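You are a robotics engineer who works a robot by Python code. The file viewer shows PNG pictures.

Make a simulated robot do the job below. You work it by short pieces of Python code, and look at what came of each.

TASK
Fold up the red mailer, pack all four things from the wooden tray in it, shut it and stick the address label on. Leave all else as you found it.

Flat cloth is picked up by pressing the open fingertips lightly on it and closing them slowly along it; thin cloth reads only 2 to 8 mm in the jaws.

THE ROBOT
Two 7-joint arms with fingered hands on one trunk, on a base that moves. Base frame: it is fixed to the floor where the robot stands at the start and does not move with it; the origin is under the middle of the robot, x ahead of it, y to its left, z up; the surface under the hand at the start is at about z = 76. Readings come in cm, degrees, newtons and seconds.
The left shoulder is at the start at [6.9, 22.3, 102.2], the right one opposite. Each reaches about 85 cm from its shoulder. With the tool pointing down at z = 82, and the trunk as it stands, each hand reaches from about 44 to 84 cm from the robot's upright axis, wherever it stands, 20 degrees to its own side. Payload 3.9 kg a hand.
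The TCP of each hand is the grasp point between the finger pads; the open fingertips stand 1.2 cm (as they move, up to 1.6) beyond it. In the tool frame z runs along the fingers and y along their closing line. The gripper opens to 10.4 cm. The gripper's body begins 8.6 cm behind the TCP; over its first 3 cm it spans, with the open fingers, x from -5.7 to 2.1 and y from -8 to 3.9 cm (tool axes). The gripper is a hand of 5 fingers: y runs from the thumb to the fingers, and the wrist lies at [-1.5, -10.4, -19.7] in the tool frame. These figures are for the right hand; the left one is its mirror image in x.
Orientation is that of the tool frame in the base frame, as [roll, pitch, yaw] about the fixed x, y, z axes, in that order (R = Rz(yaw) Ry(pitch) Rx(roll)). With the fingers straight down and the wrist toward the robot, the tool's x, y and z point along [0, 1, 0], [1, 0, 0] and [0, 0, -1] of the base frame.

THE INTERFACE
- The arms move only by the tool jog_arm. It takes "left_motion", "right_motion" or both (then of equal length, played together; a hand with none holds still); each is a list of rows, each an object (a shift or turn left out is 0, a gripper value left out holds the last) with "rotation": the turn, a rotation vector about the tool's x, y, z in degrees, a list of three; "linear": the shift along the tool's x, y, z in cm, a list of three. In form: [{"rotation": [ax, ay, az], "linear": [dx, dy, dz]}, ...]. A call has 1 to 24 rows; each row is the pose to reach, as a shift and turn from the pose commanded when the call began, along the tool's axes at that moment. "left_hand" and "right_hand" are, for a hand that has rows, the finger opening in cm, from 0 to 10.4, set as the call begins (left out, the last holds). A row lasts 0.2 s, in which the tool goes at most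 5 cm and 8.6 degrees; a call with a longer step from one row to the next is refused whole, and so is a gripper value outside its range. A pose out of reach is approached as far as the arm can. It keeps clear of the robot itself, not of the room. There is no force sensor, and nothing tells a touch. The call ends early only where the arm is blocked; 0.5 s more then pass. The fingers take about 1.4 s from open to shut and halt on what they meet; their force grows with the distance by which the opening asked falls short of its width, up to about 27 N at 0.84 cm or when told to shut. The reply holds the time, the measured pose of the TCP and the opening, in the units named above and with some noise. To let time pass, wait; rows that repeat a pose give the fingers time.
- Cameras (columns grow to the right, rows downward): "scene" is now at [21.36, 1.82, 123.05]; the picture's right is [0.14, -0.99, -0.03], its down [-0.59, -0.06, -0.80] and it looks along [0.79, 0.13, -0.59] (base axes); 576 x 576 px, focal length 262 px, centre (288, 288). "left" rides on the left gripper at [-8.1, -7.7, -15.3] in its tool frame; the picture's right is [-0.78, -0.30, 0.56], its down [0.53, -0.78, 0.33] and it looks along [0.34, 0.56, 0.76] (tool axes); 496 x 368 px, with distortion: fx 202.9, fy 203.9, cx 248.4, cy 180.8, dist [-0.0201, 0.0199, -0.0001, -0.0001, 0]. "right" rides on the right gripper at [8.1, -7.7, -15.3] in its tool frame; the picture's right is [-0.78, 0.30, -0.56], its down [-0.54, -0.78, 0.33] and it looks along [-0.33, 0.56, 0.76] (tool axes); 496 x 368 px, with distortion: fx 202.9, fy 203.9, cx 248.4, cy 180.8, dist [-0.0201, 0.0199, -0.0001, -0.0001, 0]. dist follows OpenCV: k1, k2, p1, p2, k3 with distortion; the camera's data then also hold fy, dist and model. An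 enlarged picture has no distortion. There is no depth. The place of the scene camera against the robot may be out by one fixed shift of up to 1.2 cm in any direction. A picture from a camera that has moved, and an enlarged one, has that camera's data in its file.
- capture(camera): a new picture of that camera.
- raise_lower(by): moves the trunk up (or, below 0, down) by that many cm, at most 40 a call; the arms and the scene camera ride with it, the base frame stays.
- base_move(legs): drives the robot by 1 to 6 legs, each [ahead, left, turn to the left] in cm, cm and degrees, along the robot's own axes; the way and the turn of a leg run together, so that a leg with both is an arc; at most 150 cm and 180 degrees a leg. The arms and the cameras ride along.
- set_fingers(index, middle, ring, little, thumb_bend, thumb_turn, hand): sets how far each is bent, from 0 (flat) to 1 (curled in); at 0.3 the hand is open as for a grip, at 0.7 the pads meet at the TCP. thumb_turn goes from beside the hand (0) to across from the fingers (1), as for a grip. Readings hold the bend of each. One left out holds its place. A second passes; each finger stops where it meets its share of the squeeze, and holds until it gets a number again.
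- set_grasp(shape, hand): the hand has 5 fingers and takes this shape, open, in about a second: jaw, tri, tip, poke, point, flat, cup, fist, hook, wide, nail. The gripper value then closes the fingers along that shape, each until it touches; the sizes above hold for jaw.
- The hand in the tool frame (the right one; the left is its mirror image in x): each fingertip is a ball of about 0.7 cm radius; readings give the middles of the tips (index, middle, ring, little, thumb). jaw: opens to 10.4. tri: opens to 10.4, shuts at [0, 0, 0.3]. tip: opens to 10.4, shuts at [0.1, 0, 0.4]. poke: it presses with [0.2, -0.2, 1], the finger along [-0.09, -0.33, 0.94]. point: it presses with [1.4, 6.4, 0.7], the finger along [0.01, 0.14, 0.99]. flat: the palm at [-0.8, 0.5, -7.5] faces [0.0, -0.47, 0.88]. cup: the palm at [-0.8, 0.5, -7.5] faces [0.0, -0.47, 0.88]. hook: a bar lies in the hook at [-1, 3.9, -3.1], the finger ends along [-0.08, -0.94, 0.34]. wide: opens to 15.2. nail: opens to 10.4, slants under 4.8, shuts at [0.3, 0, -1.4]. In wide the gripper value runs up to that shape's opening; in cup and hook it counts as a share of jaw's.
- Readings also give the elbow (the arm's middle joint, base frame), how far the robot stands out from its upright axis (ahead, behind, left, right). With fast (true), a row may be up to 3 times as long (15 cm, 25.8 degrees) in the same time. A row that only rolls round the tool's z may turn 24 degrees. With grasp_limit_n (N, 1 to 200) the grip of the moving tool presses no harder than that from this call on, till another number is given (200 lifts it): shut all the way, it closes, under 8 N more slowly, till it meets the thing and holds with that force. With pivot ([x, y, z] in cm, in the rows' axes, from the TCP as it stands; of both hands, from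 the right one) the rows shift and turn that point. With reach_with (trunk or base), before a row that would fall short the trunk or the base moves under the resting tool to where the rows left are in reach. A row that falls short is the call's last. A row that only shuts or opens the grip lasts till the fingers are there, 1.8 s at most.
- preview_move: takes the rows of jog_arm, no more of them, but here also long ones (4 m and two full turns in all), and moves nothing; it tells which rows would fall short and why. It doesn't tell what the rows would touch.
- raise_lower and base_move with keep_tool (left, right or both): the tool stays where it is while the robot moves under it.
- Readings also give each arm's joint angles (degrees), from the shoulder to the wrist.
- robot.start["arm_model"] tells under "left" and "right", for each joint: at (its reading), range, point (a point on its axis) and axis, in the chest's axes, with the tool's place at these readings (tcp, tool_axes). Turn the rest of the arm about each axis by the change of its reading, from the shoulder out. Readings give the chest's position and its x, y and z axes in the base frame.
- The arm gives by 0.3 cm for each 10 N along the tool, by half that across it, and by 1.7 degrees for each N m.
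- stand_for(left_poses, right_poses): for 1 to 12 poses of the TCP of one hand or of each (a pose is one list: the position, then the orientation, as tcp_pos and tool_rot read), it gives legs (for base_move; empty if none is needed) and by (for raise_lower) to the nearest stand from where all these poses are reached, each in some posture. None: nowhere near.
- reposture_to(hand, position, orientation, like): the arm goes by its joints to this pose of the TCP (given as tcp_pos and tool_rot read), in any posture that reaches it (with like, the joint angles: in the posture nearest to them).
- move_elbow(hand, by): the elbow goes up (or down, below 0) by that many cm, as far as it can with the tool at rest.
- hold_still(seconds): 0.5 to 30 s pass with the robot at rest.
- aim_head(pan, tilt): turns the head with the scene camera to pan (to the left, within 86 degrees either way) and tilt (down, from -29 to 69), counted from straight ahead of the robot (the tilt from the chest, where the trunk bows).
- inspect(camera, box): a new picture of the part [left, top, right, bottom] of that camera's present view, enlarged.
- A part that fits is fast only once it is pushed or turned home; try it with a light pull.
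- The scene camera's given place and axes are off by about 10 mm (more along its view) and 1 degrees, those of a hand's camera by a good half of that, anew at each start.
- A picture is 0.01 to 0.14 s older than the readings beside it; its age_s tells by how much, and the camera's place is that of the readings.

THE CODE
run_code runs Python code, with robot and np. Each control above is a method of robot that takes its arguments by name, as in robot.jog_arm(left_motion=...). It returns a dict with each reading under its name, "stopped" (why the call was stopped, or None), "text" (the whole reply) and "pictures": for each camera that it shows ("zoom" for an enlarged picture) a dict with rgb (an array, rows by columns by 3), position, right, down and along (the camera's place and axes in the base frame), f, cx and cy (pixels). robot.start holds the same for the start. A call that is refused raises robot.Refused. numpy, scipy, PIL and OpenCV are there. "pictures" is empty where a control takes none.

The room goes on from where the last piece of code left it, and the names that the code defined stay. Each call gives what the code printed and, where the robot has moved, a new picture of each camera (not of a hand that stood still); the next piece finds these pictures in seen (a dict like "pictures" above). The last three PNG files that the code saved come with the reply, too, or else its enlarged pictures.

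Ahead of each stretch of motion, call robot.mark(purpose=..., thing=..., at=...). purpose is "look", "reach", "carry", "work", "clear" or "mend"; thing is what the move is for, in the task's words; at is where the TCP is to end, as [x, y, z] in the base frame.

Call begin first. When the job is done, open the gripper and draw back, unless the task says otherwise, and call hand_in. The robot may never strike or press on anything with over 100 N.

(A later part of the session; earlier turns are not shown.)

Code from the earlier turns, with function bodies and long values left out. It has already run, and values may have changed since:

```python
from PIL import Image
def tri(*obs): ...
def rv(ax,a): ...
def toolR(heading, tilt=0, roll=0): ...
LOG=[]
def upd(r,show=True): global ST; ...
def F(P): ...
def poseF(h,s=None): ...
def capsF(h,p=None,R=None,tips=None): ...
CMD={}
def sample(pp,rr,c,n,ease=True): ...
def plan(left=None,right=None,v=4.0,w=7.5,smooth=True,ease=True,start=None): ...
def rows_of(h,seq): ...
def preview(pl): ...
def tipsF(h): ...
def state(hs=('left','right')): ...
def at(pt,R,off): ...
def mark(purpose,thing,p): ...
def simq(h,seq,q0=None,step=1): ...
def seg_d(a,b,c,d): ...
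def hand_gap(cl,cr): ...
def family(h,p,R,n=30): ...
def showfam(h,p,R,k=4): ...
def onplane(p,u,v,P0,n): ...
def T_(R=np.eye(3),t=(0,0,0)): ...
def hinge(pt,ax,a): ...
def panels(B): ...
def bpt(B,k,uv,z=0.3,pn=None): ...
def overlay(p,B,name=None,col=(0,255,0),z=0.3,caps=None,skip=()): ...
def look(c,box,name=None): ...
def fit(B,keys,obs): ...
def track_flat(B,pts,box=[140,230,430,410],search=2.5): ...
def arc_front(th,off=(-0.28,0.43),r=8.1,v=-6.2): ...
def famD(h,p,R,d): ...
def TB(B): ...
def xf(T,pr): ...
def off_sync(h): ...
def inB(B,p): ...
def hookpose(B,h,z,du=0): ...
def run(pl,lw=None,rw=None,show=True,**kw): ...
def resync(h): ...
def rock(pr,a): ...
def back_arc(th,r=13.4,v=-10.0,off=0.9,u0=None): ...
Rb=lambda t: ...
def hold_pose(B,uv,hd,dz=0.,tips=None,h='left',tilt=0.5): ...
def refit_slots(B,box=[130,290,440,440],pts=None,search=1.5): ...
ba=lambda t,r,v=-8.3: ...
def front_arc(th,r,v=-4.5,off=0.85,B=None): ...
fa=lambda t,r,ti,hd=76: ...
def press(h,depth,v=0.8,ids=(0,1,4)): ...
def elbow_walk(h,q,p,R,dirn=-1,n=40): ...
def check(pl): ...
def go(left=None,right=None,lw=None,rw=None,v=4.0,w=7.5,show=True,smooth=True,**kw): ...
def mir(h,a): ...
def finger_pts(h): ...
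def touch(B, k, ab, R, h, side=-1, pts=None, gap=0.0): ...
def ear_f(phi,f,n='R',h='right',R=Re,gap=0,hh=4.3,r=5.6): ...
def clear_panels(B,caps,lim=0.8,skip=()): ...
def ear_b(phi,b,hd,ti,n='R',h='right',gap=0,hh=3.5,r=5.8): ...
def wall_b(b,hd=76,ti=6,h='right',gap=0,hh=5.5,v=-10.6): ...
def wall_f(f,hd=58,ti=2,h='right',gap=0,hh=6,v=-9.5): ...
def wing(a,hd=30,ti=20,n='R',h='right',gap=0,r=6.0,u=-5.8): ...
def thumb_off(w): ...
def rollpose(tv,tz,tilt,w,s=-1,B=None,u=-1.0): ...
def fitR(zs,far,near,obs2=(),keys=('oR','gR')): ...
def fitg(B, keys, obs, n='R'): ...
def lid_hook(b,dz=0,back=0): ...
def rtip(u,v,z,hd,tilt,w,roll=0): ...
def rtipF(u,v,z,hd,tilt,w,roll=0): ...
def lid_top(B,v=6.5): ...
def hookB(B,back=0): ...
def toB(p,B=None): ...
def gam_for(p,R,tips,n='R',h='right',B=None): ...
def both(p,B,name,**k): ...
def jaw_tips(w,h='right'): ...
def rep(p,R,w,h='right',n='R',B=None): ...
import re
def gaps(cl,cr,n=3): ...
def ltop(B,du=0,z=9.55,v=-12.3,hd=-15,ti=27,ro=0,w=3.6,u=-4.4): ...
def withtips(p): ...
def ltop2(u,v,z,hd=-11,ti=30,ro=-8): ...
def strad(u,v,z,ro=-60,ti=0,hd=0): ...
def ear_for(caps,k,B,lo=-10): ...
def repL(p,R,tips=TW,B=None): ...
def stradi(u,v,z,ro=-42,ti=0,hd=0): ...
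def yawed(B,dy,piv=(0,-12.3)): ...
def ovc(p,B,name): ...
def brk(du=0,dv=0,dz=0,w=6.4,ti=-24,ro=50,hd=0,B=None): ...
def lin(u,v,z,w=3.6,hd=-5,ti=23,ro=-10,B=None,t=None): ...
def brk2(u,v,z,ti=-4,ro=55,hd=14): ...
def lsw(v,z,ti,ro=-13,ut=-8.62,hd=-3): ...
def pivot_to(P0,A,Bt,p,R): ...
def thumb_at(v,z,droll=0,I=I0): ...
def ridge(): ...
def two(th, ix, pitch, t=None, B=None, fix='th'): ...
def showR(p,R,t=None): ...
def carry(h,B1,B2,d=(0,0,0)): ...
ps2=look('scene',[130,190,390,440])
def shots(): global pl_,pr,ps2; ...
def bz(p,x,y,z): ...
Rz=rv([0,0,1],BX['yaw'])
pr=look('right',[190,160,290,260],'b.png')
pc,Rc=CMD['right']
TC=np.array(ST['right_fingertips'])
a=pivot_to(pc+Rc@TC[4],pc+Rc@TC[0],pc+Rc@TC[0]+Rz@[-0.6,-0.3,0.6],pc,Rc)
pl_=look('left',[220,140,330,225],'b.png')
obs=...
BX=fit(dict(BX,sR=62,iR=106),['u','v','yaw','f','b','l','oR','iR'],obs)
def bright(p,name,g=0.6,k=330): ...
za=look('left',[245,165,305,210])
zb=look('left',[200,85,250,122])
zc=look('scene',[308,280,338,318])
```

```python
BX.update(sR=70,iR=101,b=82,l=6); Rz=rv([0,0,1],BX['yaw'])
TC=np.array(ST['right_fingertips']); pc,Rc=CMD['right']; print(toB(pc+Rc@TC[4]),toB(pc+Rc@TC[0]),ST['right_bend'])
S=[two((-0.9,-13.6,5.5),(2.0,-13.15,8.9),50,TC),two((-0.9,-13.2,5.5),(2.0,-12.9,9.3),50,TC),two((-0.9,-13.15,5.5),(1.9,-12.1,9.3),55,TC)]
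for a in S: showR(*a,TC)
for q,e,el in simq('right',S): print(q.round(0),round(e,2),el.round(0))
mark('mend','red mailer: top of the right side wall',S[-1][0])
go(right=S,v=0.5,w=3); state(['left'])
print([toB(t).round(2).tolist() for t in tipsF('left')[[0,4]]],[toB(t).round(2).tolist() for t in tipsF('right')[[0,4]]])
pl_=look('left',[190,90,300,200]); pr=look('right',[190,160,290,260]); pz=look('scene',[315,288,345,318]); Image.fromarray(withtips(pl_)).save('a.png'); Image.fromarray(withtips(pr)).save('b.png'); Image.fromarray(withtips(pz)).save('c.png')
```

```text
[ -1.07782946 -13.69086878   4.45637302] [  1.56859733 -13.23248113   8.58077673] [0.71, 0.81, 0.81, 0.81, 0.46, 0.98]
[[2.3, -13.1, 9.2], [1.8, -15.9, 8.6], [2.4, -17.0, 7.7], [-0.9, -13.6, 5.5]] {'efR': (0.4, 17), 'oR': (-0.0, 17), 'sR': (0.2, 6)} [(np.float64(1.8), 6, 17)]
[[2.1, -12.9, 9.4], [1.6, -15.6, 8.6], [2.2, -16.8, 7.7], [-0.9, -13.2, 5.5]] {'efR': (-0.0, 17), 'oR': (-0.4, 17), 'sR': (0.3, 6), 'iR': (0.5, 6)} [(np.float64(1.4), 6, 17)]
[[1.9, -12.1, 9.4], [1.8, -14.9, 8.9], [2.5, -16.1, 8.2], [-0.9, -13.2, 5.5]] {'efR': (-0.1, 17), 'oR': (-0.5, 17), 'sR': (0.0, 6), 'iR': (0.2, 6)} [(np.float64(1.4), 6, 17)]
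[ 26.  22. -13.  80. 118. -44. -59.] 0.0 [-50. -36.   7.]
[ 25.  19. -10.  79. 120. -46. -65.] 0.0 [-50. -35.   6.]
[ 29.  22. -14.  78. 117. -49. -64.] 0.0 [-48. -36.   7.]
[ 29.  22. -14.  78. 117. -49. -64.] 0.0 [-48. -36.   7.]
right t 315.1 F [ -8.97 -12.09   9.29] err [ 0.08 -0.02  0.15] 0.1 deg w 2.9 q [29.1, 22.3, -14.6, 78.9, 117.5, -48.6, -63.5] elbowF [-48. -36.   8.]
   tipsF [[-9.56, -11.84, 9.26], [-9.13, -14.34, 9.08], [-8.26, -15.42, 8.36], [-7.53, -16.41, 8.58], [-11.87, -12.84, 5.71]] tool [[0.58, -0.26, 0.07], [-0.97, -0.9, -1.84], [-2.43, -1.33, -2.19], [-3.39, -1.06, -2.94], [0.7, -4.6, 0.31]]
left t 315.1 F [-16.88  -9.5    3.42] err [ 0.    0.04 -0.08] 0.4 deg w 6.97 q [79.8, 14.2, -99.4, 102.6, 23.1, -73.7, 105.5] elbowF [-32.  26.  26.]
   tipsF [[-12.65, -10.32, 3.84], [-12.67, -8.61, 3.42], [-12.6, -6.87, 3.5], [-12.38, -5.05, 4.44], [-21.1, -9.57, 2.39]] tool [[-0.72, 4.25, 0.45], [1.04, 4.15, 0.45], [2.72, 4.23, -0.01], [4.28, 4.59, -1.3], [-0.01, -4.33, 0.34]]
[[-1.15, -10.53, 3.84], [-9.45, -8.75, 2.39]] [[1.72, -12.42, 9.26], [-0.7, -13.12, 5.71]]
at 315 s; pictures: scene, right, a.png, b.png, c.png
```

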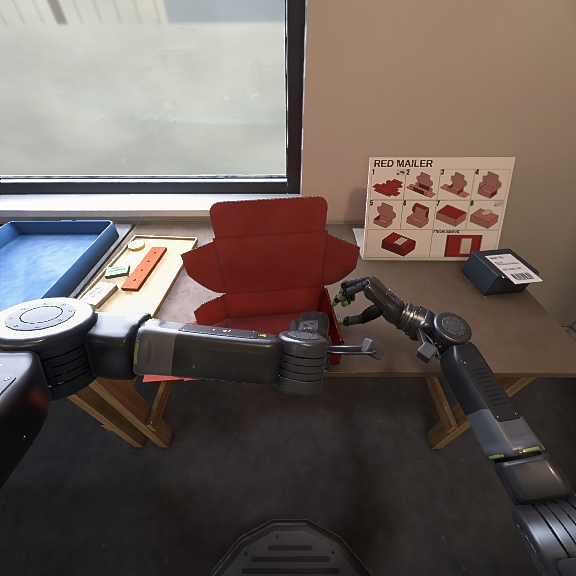

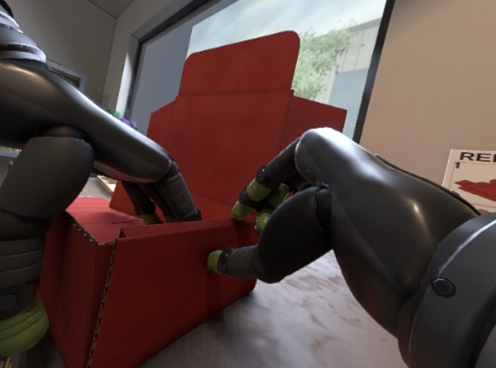

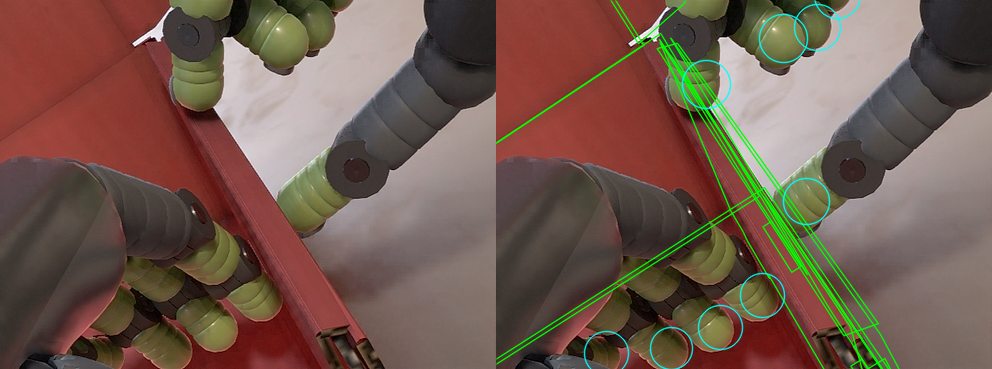

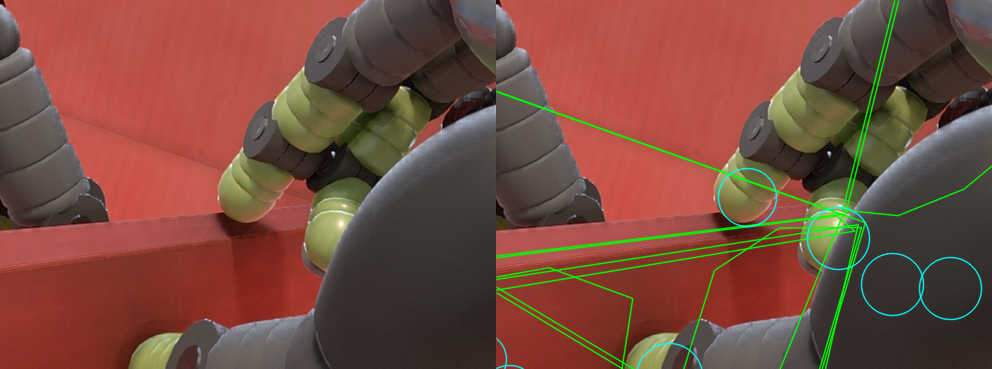

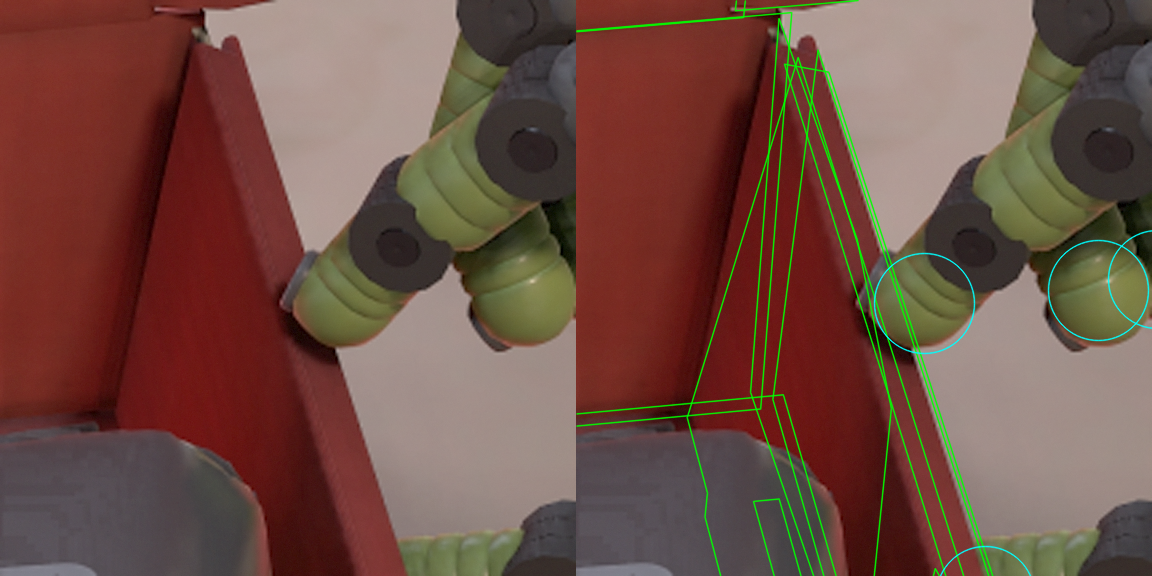

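```python
print('tip',bz(pz,340,302,9.26),'inner edge',bz(pz,245,200,8.5),bz(pz,310,420,8.5),'outer edge',bz(pz,286,200,8.25),bz(pz,360,420,8.25))
X,e=tri((pz,340,302),(pl_,197,86),(pr,246,196)); print('tip tri',toB(X).round(2),e); print('foot',bz(pz,117,412,0.6))
```

```text
tip [  1.77 -12.31   9.26] inner edge [  4.57 -11.68   8.5 ] [  0.34 -11.62   8.5 ] outer edge [  4.73 -12.35   8.25] [  0.47 -12.39   8.25]
tip tri [  1.78 -12.2    9.3 ] [0.1, 0.15, 0.08]
foot [  7.5  -11.03   0.6 ]
at 315 s; pictures: none, as the robot has not moved
```

```python
BX.update(v=BX['v']+0.3)
TC=np.array(ST['right_fingertips']); pc,Rc=CMD['right']; T0_=pc+Rc@TC[4]; I0=pc+Rc@TC[0]
a=pivot_to(T0_,I0,I0+Rz@[-0.25,0.42,0.08],pc,Rc); print(toB(a[0]+a[1]@TC[0]),toB(I0))
mark('work','red mailer: top of the right side wall',a[0]+[0,0,-1.4])
go(right=[a,(a[0]+Rz@[0,0,-0.4],a[1]),(a[0]+Rz@[0,0.2,-1.3],a[1])],v=0.3,smooth=False); state(['left'])
def force(h,bias=None):
    p,R=poseF(h); e=p-CMD[h][0]-np.array(bias if bias is not None else ([0.12,-0.05,0.14] if h=='right' else [-0.05,-0.05,-0.1])); f=R@((R.T@e)/np.array([0.015,0.015,0.03])); return (rv([0,0,1],-BX['yaw'])@f).round(0)
print([toB(t).round(2).tolist() for t in tipsF('left')[[0,4]]],[toB(t).round(2).tolist() for t in tipsF('right')[[0,4]]],force('left'),force('right'))
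za=look('left',[245,165,305,210]); bright(za,'a.png'); pr=look('right',[190,160,290,260],'b.png'); pz=look('scene',[315,288,345,318]); bright(pz,'c.png')
```

```text
[  1.34556446 -12.27925234   9.16772312] [  1.60637538 -12.69367626   9.10578569]
right t 317.0 F [ -9.16 -11.7    8.92] err [ 0.22 -0.24  0.97] 0.3 deg w 3.11 q [31.3, 22.0, -15.4, 76.2, 116.9, -53.2, -68.1] elbowF [-47. -36.   8.]
   tipsF [[-9.55, -11.29, 9.06], [-9.17, -13.97, 8.85], [-8.19, -15.03, 8.26], [-7.42, -15.96, 8.58], [-11.81, -12.83, 5.35]] tool [[0.55, 0.09, 0.18], [-0.97, -0.9, -1.84], [-2.43, -1.33, -2.19], [-3.39, -1.06, -2.94], [0.77, -4.51, 0.27]]
left t 317.0 F [-16.95  -9.55   3.44] err [-0.06 -0.01 -0.06] 0.4 deg w 7.05 q [79.7, 14.2, -99.4, 102.4, 23.1, -73.4, 105.4] elbowF [-32.  26.  26.]
   tipsF [[-12.59, -10.28, 3.9], [-12.74, -8.66, 3.44], [-12.66, -6.92, 3.52], [-12.44, -5.11, 4.47], [-21.17, -9.61, 2.41]] tool [[-0.63, 4.38, 0.41], [1.04, 4.15, 0.45], [2.72, 4.23, -0.01], [4.28, 4.59, -1.3], [-0.01, -4.33, 0.34]]
[[-1.13, -10.8, 3.9], [-9.56, -9.07, 2.41]] [[1.77, -12.17, 9.06], [-0.67, -13.42, 5.35]] [-0.  2.  1.] [11.  1. 46.]
at 317 s; pictures: scene, right, a.png, b.png, c.png
```

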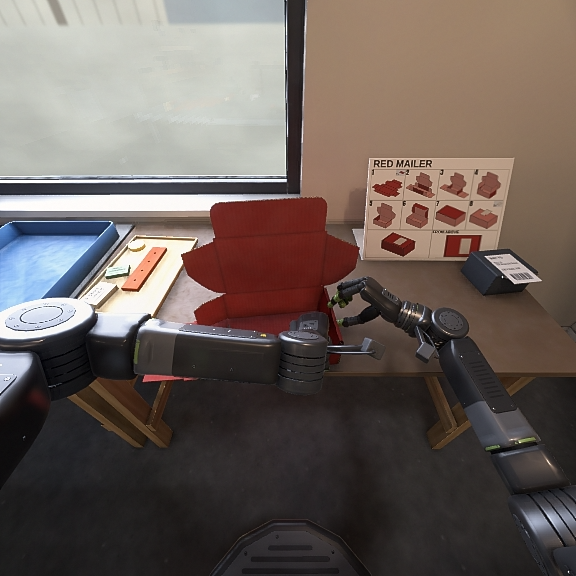

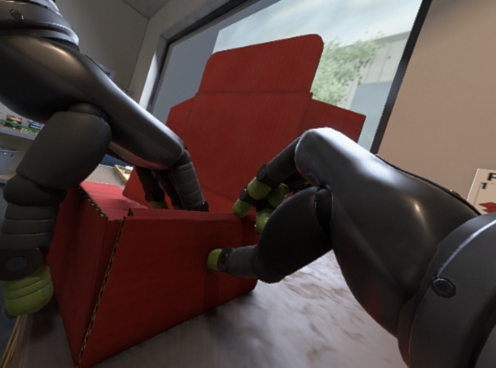

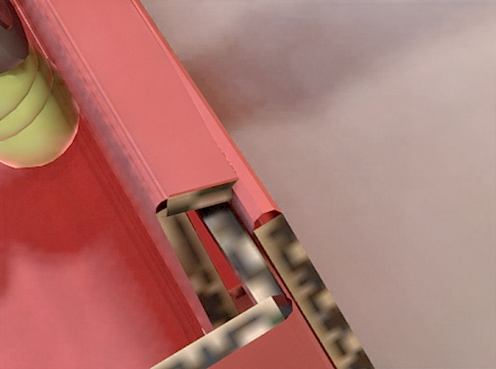

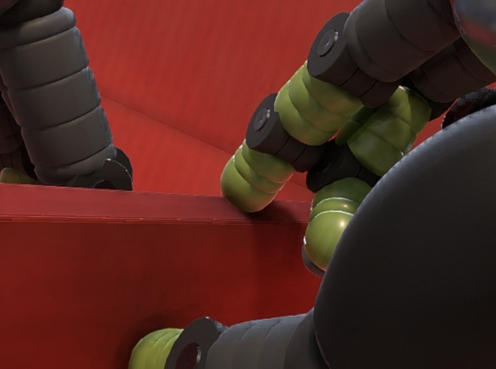

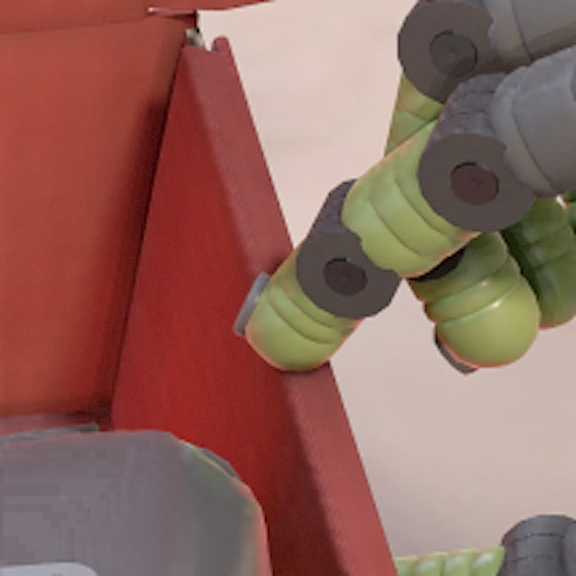

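```python
def sang(p0,p1,dv=(-0.873,0.488),du=(-0.56,-0.83)):
    a,b=np.linalg.solve(np.array([dv,du]).T,np.array(p1,float)-p0); return round(float(np.degrees(np.arctan2(a/0.92,b/0.79))),1)
ims=[]
mark('work','red mailer: right inner wall',CMD['left'][0]+Rz@[0.8,-0.9,-0.2])
for d in ([0.45,-0.45,-0.1],[0.35,-0.35,-0.1]):
    go(left=[(CMD['left'][0]+Rz@d,CMD['left'][1])],v=0.15,show=False)
    print([toB(t).round(2).tolist() for t in tipsF('left')[[0,4]]],[toB(t).round(2).tolist() for t in tipsF('right')[[0,4]]],force('left'),force('right'))
    ims.append((look('left',[245,165,305,210]),look('scene',[315,288,345,318])))
bright({'rgb':np.hstack([a['rgb'] for a,b in ims])},'a.png'); bright({'rgb':np.hstack([b['rgb'] for a,b in ims])},'b.png')
```

```text
[[-0.97, -11.15, 3.84], [-9.26, -9.61, 2.25]] [[1.79, -12.14, 9.02], [-0.65, -13.39, 5.31]] [-11.  -3.  -0.] [12.  2. 44.]
[[-0.47, -11.21, 3.81], [-8.88, -9.75, 2.23]] [[1.73, -12.12, 8.9], [-0.63, -13.36, 5.17]] [-8. 12.  1.] [ 7.  2. 37.]
at 321 s; pictures: scene, left, a.png, b.png
```

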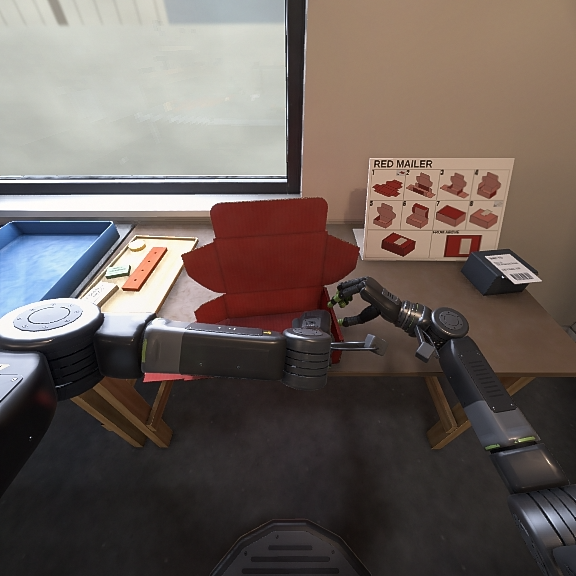

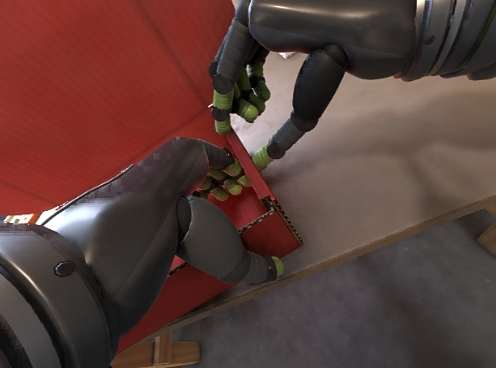

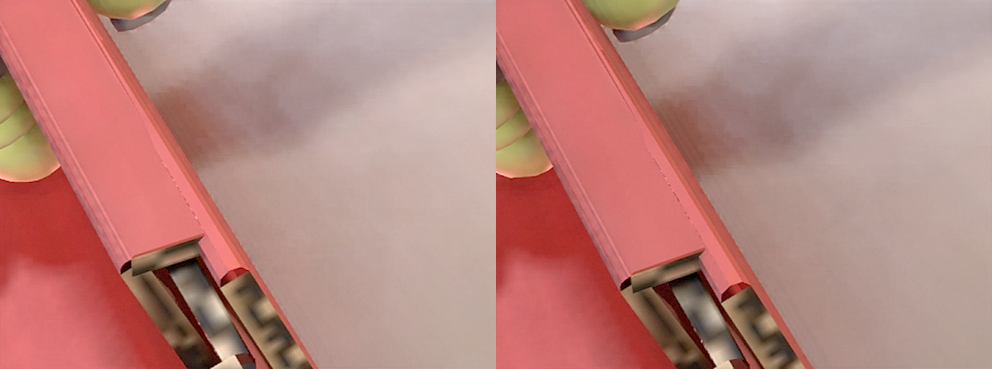

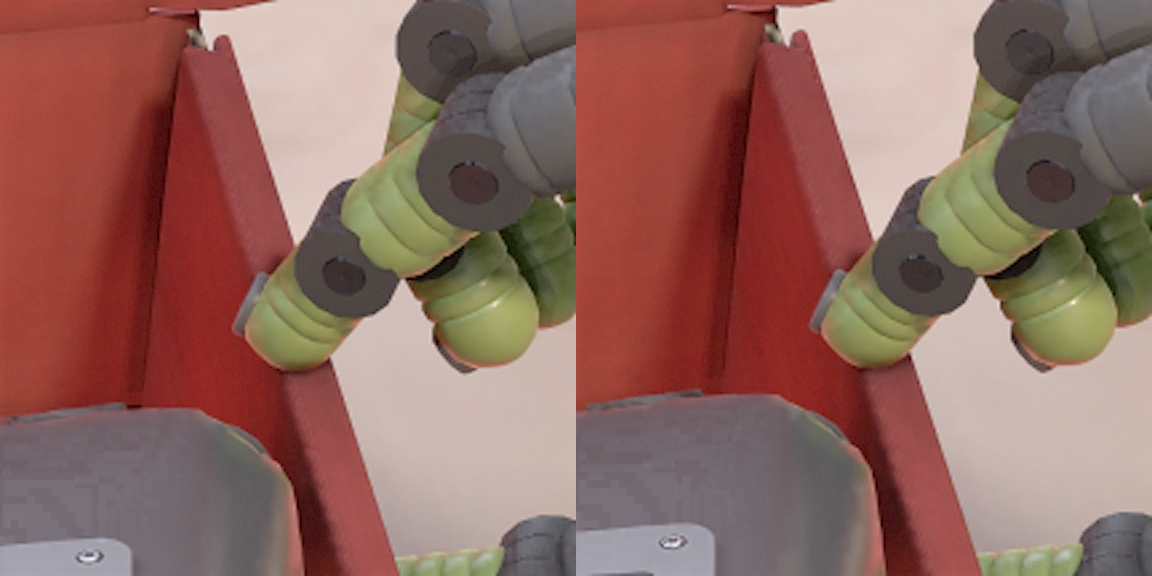

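```python
go(left=[(CMD['left'][0]+Rz@[0.55,0.1,0.3],CMD['left'][1])],right=[(CMD['right'][0]+Rz@[0,0.03,-0.25],CMD['right'][1])],v=0.15,show=False)
print([toB(t).round(2).tolist() for t in tipsF('left')[[0,4]]],[toB(t).round(2).tolist() for t in tipsF('right')[[0,4]]],force('left'),force('right'))
za=look('left',[250,180,310,225]); bright(za,'a.png'); pz=look('scene',[315,288,345,318]); bright(pz,'b.png'); pr=look('right',[95,190,175,250]); bright(pr,'c.png')
```

```text
[[-0.18, -11.15, 3.83], [-8.39, -9.48, 2.28]] [[1.86, -12.03, 8.95], [-0.54, -13.51, 5.06]] [-12.  25. -10.] [10. -1. 46.]
at 322 s; pictures: scene, left, a.png, b.png, c.png
```

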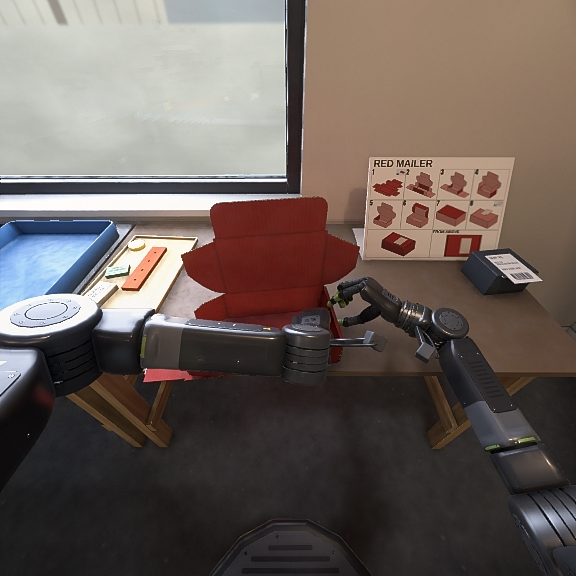

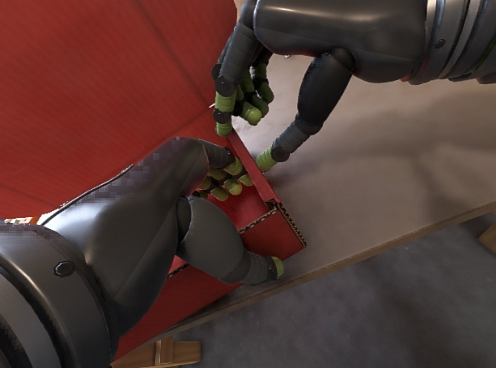

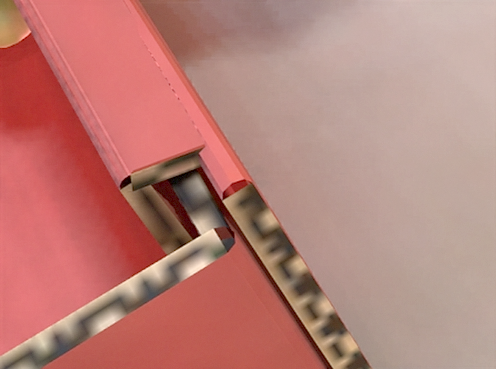

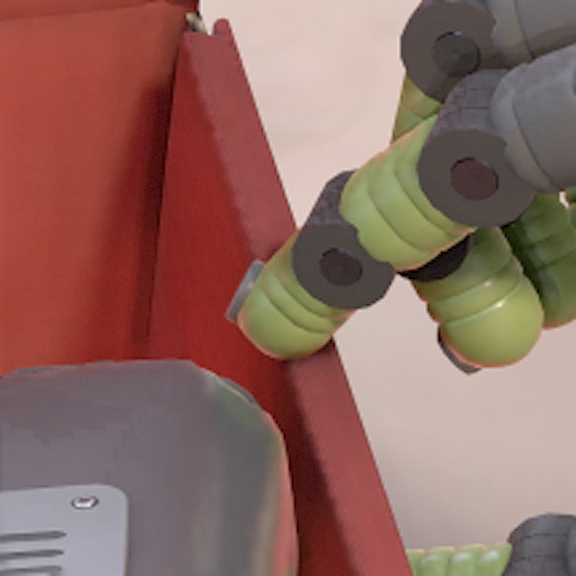

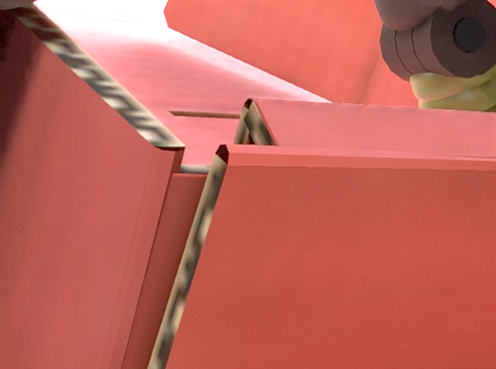

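```python
p1,R1=CMD['left']
L=[(p1+Rz@[-0.8,1.5,0.5],R1),(p1+Rz@[-1.5,4,7],R1),(np.array([-20,10,14.]),toolR(0,6,-22))]
pl=plan(left=L,v=3,w=6); n=len(pl['left']); pl['right']=[(CMD['right'][0]+Rz@[0,-0.12,0],CMD['right'][1])]*n
print([clear_panels(BX,capsF('left',*a),0.5) for a in pl['left']])
mark('clear','red mailer: right inner wall',L[-1][0]); check(pl); run(pl)
print(force('right'),toB(tipsF('right')[0]))
pz=look('scene',[305,288,350,370]); bright(pz,'a.png'); za=look('scene',[312,312,336,336]); bright(za,'b.png'); zb=look('scene',[316,335,346,365]); bright(zb,'c.png')
```

```text
[{'f': (-0.6, 16), 'iR': (0.2, 6)}, {'f': (-0.1, 17)}, {'f': (-0.2, 17)}, {}, {}, {}, {}, {}, {}, {}, {}]
left t 325.5 F [-20.01   9.9   13.98] err [-0.01 -0.1  -0.02] 0.4 deg w 7.41 q [88.3, 56.9, -91.0, 129.4, 41.7, -59.7, 93.2] elbowF [-44.  47.  32.]
   tipsF [[-15.64, 9.33, 14.25], [-15.83, 10.84, 13.59], [-15.79, 12.57, 13.4], [-15.56, 14.51, 14.05], [-24.3, 9.63, 13.17]] tool [[-0.61, 4.35, 0.42], [1.04, 4.15, 0.45], [2.72, 4.23, -0.01], [4.28, 4.59, -1.3], [0.03, -4.36, 0.39]]
right t 325.5 F [ -9.22 -11.78   8.49] err [ 0.15 -0.23  0.79] 0.3 deg w 3.4 q [31.4, 21.8, -15.2, 75.4, 117.0, -53.7, -69.1] elbowF [-47. -36.   9.]
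   tipsF [[-9.44, -11.08, 8.86], [-9.23, -14.04, 8.43], [-8.25, -15.11, 7.85], [-7.48, -16.04, 8.19], [-11.73, -12.93, 4.92]] tool [[0.59, 0.47, 0.33], [-0.97, -0.9, -1.84], [-2.43, -1.33, -2.19], [-3.39, -1.06, -2.94], [0.68, -4.45, 0.28]]
[ 6.  0. 35.] [  1.89974155 -11.97475969   8.8627543 ]
at 325 s; pictures: scene, left, a.png, b.png, c.png
```

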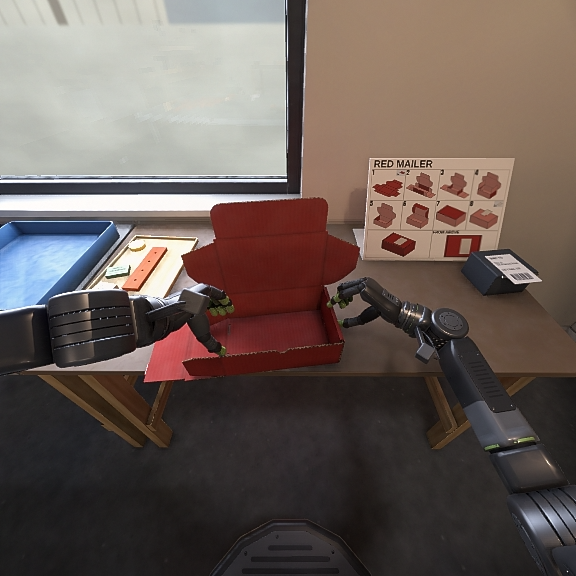

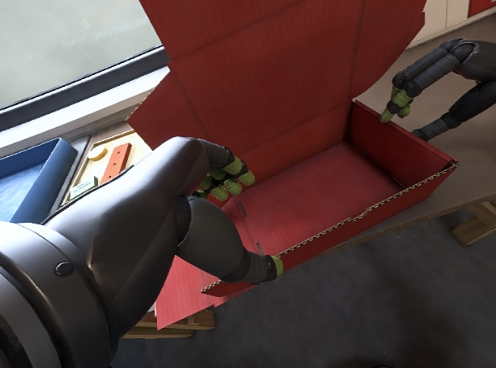

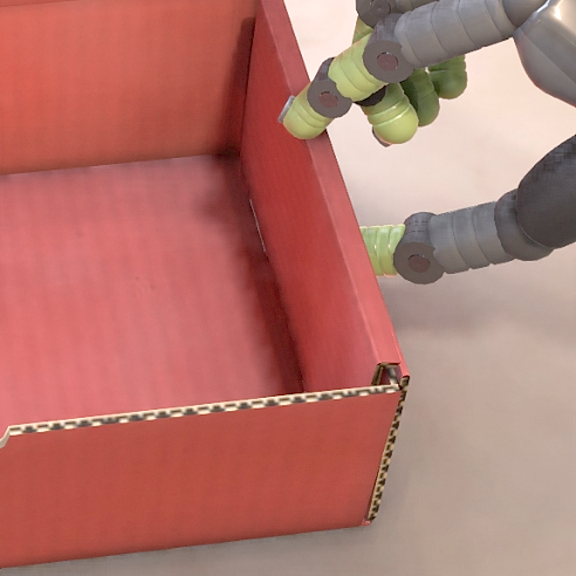

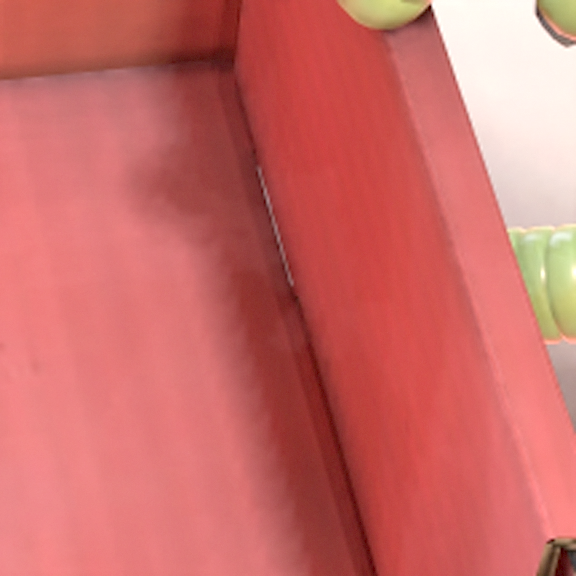

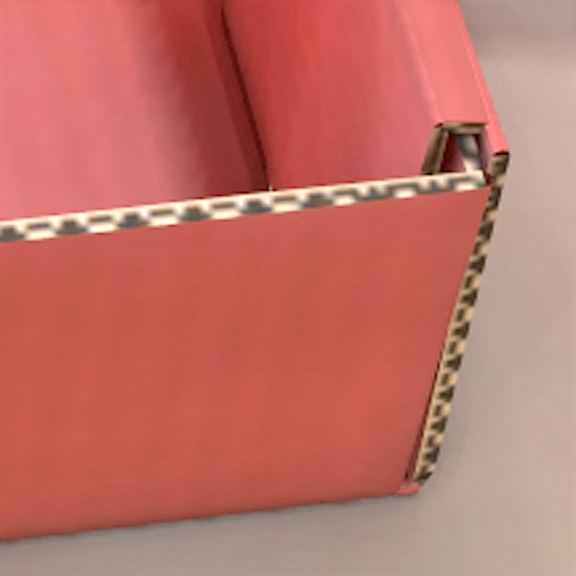

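```python
za=look('left',[335,130,417,192]); bright(za,'a.png',0.55,400); zb=look('left',[345,138,385,168]); bright(zb,'b.png',0.55,420); zc=look('scene',[317,316,329,328]); bright(zc,'c.png',0.6,380)
```

```text
at 325 s; pictures: a.png, b.png, c.png
```

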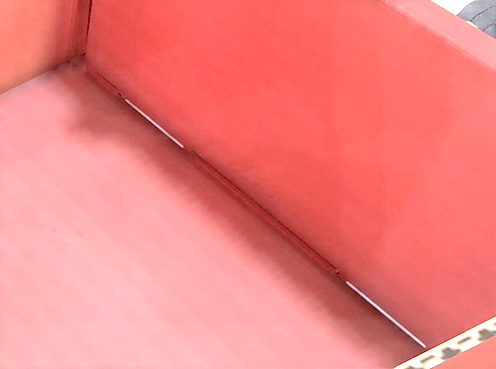

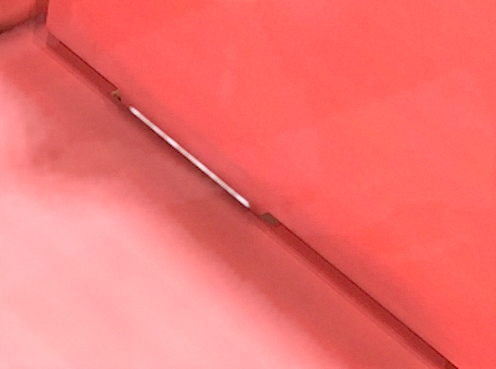

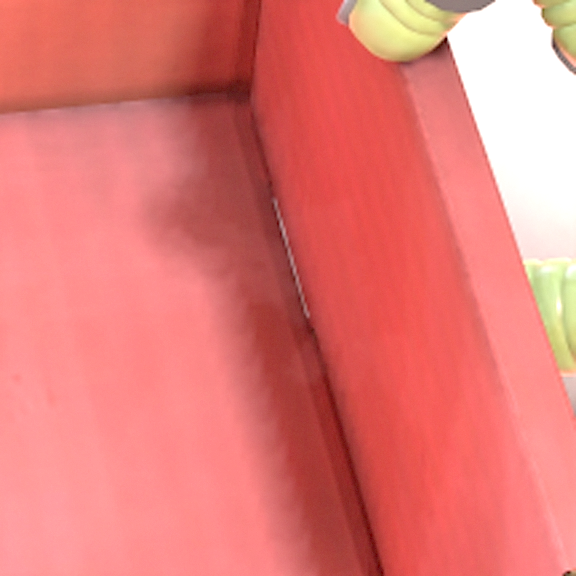

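```python
ps2=look('scene',[130,190,390,440]); pl_=look('left',[200,60,470,300]); both(ps2,BX,'a.png'); both(pl_,BX,'b.png')
```

```text
at 325 s; pictures: a.png, b.png
```

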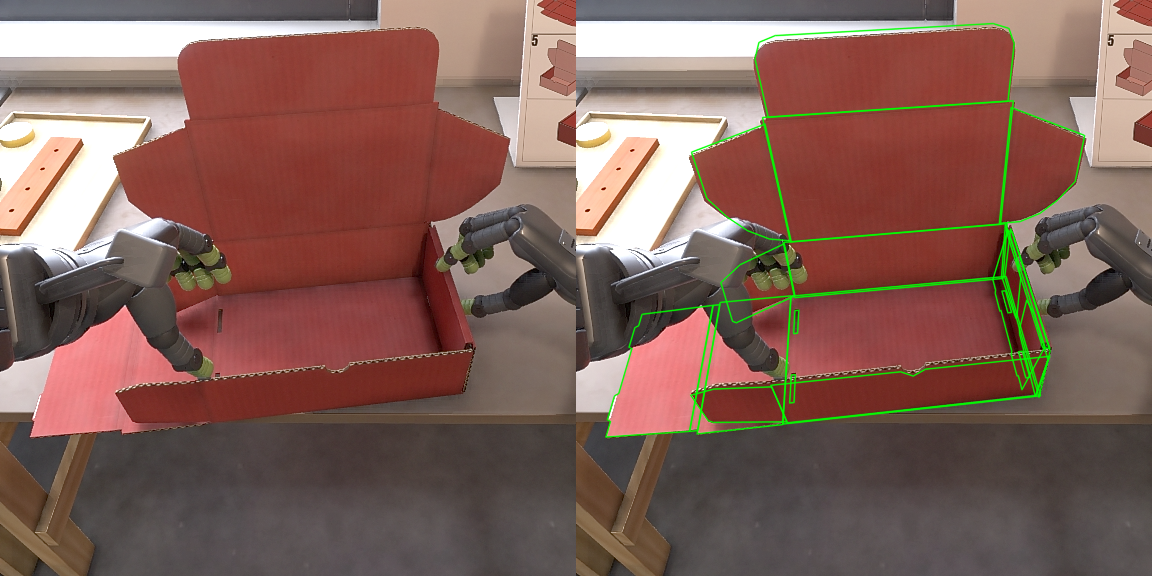

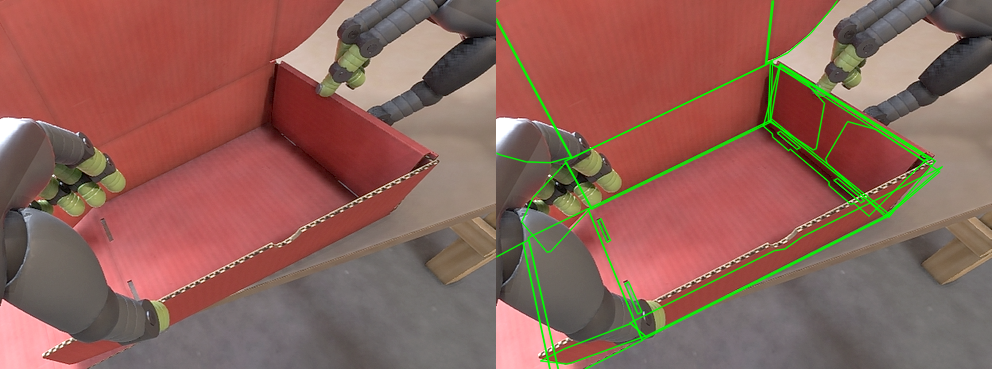

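```python
import inspect as _i
BX.update(f=86.5,sR=82,iR=98)
state(['left','right']); print(force('right'))
p1=look('scene',[130,130,430,430]); both(p1,BX,'a.png')
p2=look('scene',[296,296,352,352]); bright(p2,'b.png')
p3=look('left',[300,100,460,220]); bright(p3,'c.png')
print(lid_top(BX), hookB(BX))
```

```text
left t 325.5 F [-20.01   9.9   13.98] err [-0.01 -0.1  -0.02] 0.4 deg w 7.41 q [88.3, 56.9, -91.0, 129.4, 41.7, -59.7, 93.2] elbowF [-44.  47.  32.]
   tipsF [[-15.64, 9.33, 14.25], [-15.83, 10.84, 13.59], [-15.79, 12.57, 13.4], [-15.56, 14.51, 14.05], [-24.3, 9.63, 13.17]] tool [[-0.61, 4.35, 0.42], [1.04, 4.15, 0.45], [2.72, 4.23, -0.01], [4.28, 4.59, -1.3], [0.03, -4.36, 0.39]]
right t 325.5 F [ -9.22 -11.78   8.49] err [ 0.15 -0.23  0.79] 0.3 deg w 3.4 q [31.4, 21.8, -15.2, 75.4, 117.0, -53.7, -69.1] elbowF [-47. -36.   9.]
   tipsF [[-9.44, -11.08, 8.86], [-9.23, -14.04, 8.43], [-8.25, -15.11, 7.85], [-7.48, -16.04, 8.19], [-11.73, -12.93, 4.92]] tool [[0.59, 0.47, 0.33], [-0.97, -0.9, -1.84], [-2.43, -1.33, -2.19], [-3.39, -1.06, -2.94], [0.68, -4.45, 0.28]]
[ 6.  0. 35.]
[-4.0752588   8.20357451 31.01279374] (array([-7.19444849,  8.48284784, 28.71003251]), array([[ 0.30901699,  0.93027365,  0.19773577],
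       [ 0.95105652, -0.30226423, -0.06424825],
       [ 0.        ,  0.20791169, -0.9781476 ]]))
at 325 s; pictures: a.png, b.png, c.png
```

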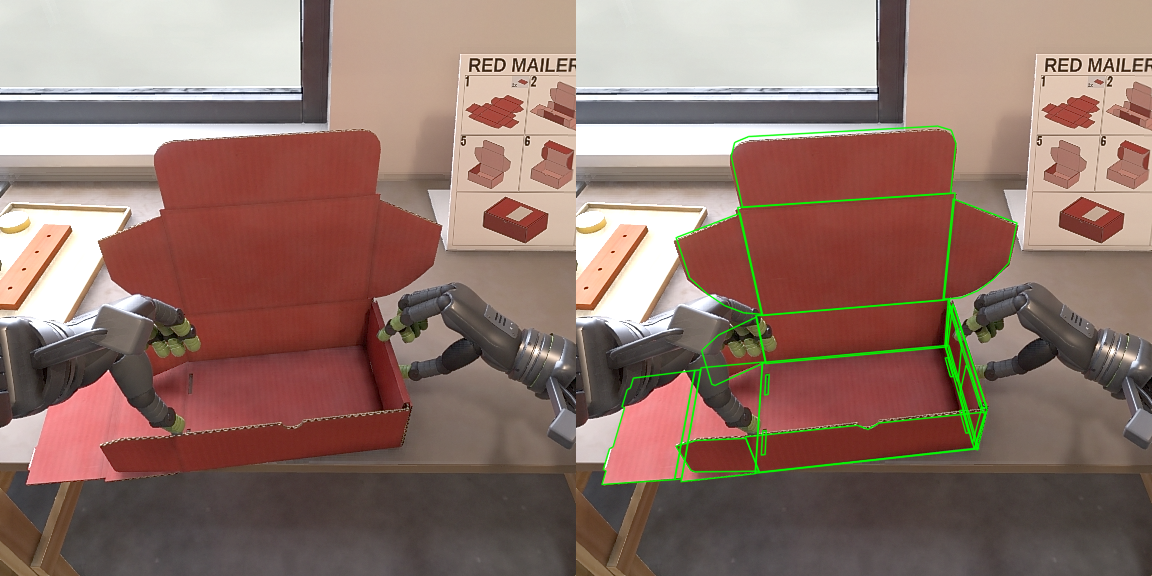

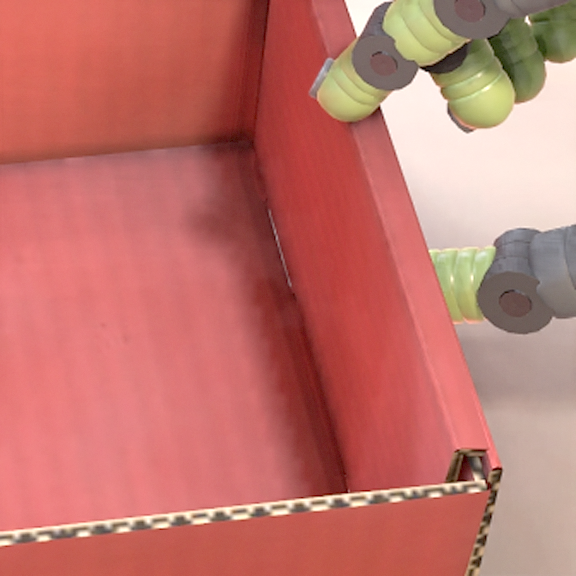

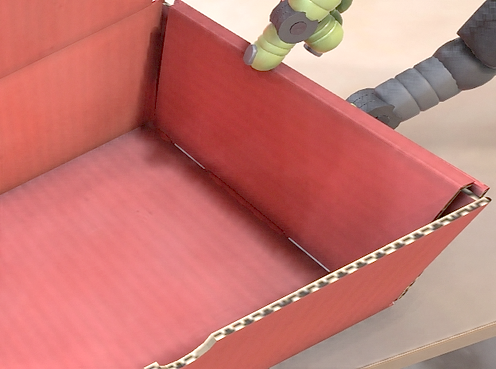

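```python
print([l for t in LOG for l in t.split('\n') if 'click' in l.lower()])
for b,l in [(82,6),(86,10),(90,14)]:
    B=dict(BX,b=b,l=l,t=4); print(b,l,lid_top(B,3).round(1),clear_panels(B,capsF('right'),3))
print(LOG[-1])
```

```text
[]
82 6 [-3.9  4.7 31. ] {'efR': (0.3, 17), 'ebR': (0.5, 6), 'oR': (-0.1, 17), 'sR': (-0.3, 6), 'iR': (-0.2, 6), 'wR': (1.9, 14)}
86 10 [-7.6  4.2 30.9] {'efR': (0.3, 17), 'ebR': (0.7, 6), 'oR': (-0.1, 17), 'sR': (-0.3, 6), 'iR': (-0.2, 6), 'wR': (0.8, 14)}
90 14 [-11.3   3.8  30.3] {'efR': (0.3, 17), 'ebR': (0.8, 17), 'oR': (-0.1, 17), 'sR': (-0.3, 6), 'iR': (-0.2, 6), 'wR': (-0.2, 14)}
time_s: 325.5
left_tcp_pos: [46.81, 57.31, 90.09]
left_tool_rot: [173.8, 21.8, 83.1]
left_width: 7.41
left_shape: wide
left_bend: [0.42, 0.43, 0.43, 0.42, 0.41, 0.99]
left_fingertips: [[-0.61, 4.35, 0.42], [1.04, 4.15, 0.45], [2.72, 4.23, -0.01], [4.28, 4.59, -1.3], [0.03, -4.36, 0.39]]
left_joint angles: [88.3, 56.9, -91.0, 129.4, 41.7, -59.7, 93.2]
left_elbow: [27.61, 96.51, 108.33]
right_tcp_pos: [55.04, 34.54, 84.6]
right_tool_rot: [122.3, -16.2, 147.2]
right_width: 3.4
right_shape: fingers
right_bend: [0.71, 0.81, 0.81, 0.81, 0.48, 0.96]
right_fingertips: [[0.59, 0.47, 0.33], [-0.97, -0.9, -1.84], [-2.43, -1.33, -2.19], [-3.39, -1.06, -2.94], [0.68, -4.45, 0.28]]
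right_joint angles: [31.4, 21.8, -15.2, 75.4, 117.0, -53.7, -69.1]
right_elbow: [14.56, 14.71, 84.62]
left joints allow a turn about the tool's z of: [40.0, -100.0]
right joints allow a turn about the tool's z of: [30.0, -110.0]
trunk travel left (down, up): [-22.9, 16.3]
robot x, y, heading: [-0.7, 50.81, -6.4]
stands out: [62.3, 40.4, 55.0, 40.8]
chest position: [-1.01, 50.5, 111.32]
chest axes: [[0.9896, -0.1078, -0.0956], [0.1083, 0.9941, 0.0002], [0.095, -0.0105, 0.9954]]
head pan, tilt: [0.1, 38.1]
at 325 s; pictures: none, as the robot has not moved
```

```python
def hk(B,back=0,v=3.0,hd=-12,ti=14,dz=-1.8): return at(lid_top(B,v)+[1.3+back,0,dz],toolR(hd,ti),[1.1,4.3,0.4])
p0,R0=hk(BX,0.6)
wp=[(np.array([-16,7.5,27.]),toolR(-8,12,-8)),(p0+[-1.5,0,4.3],R0),(p0+[0,0,2.5],R0),(p0,R0)]
pl=plan(left=wp)
print(len(pl['left']))
for (p,R),(q,e,el) in zip(pl['left'],simq('left',pl['left'])):
    c=capsF('left',p,R,jaw_tips(7.2,'left'))
    print(p.round(1),q.round(0),np.round(e,2),clear_panels(BX,c,0.8),gaps(c,capsF('right'),1))
```

```text
10
[-19.9   9.8  16. ] [ 91.  56. -90. 129.  45. -62.  91.] 0.0 {} [(np.float64(20.8), 6, 6)]
[-19.3   9.3  19.3] [ 96.  54. -89. 128.  50. -66.  87.] 0.0 {} [(np.float64(21.4), 6, 5)]
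[-18.3   8.7  22.5] [101.  51. -87. 126.  54. -69.  83.] 0.0 {} [(np.float64(21.7), 6, 5)]
[-16.9   8.   25.5] [105.  47. -87. 122.  58. -71.  78.] 0.0 {} [(np.float64(22.1), 6, 5)]
[-15.1   7.1  28.2] [108.  43. -86. 117.  61. -73.  73.] 0.0 {} [(np.float64(22.8), 6, 5)]
[-12.8   6.   30.4] [110.  39. -86. 110.  62. -73.  68.] 0.0 {} [(np.float64(23.3), 6, 5)]
[-10.1   5.   32.1] [112.  35. -86. 103.  64. -72.  63.] 0.0 {} [(np.float64(24.1), 6, 5)]
[-7.   4.5 32.5] [112.  31. -87.  95.  64. -70.  57.] 0.0 {} [(np.float64(24.0), 17, 5)]
[-6.1  4.5 30.1] [109.  31. -88.  95.  61. -68.  58.] 0.0 {'t': (0.4, 6)} [(np.float64(22.3), 17, 5)]
[-6.1  4.5 28.6] [108.  31. -89.  96.  59. -67.  59.] 0.0 {'t': (0.3, 6)} [(np.float64(21.3), 17, 5)]
at 325 s; pictures: none, as the robot has not moved
```

```python
mark('reach','lid of the red mailer',p0)
wp=[(np.array([-16,7.5,27.5]),toolR(-8,12,-8)),(p0+[-2.0,0,4.8],R0),(p0+[0,0,3.0],R0),(p0,R0)]
go(left=wp,lw=7.2,show=False)
p1=p0+[-4.5,-0.5,-0.2]
mark('work','back wall of the red mailer',p1)
go(left=[(p1,R0)],v=1.5)
print(force('right'),tipsF('right')[0])
pa=look('scene',[130,130,430,430]); both(pa,BX,'a.png')
pb=look('scene',[296,296,352,352]); bright(pb,'b.png')
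```

```text
left t 330.0 F [-10.64   3.98  28.14] err [ 0.01 -0.06 -0.22] 0.1 deg w 7.41 q [108.6, 34.0, -87.9, 106.9, 57.4, -72.0, 66.7] elbowF [-35.  37.  41.]
   tipsF [[-6.54, 2.49, 28.79], [-6.38, 4.15, 28.71], [-6.07, 5.8, 29.18], [-5.71, 7.32, 30.52], [-14.68, 4.87, 26.7]] tool [[-0.61, 4.35, 0.42], [1.04, 4.15, 0.45], [2.72, 4.23, -0.01], [4.28, 4.59, -1.3], [0.03, -4.36, 0.39]]
[11.  9. 36.] [ -9.34783037 -10.8381038    8.823635  ]
at 330 s; pictures: scene, left, a.png, b.png
```

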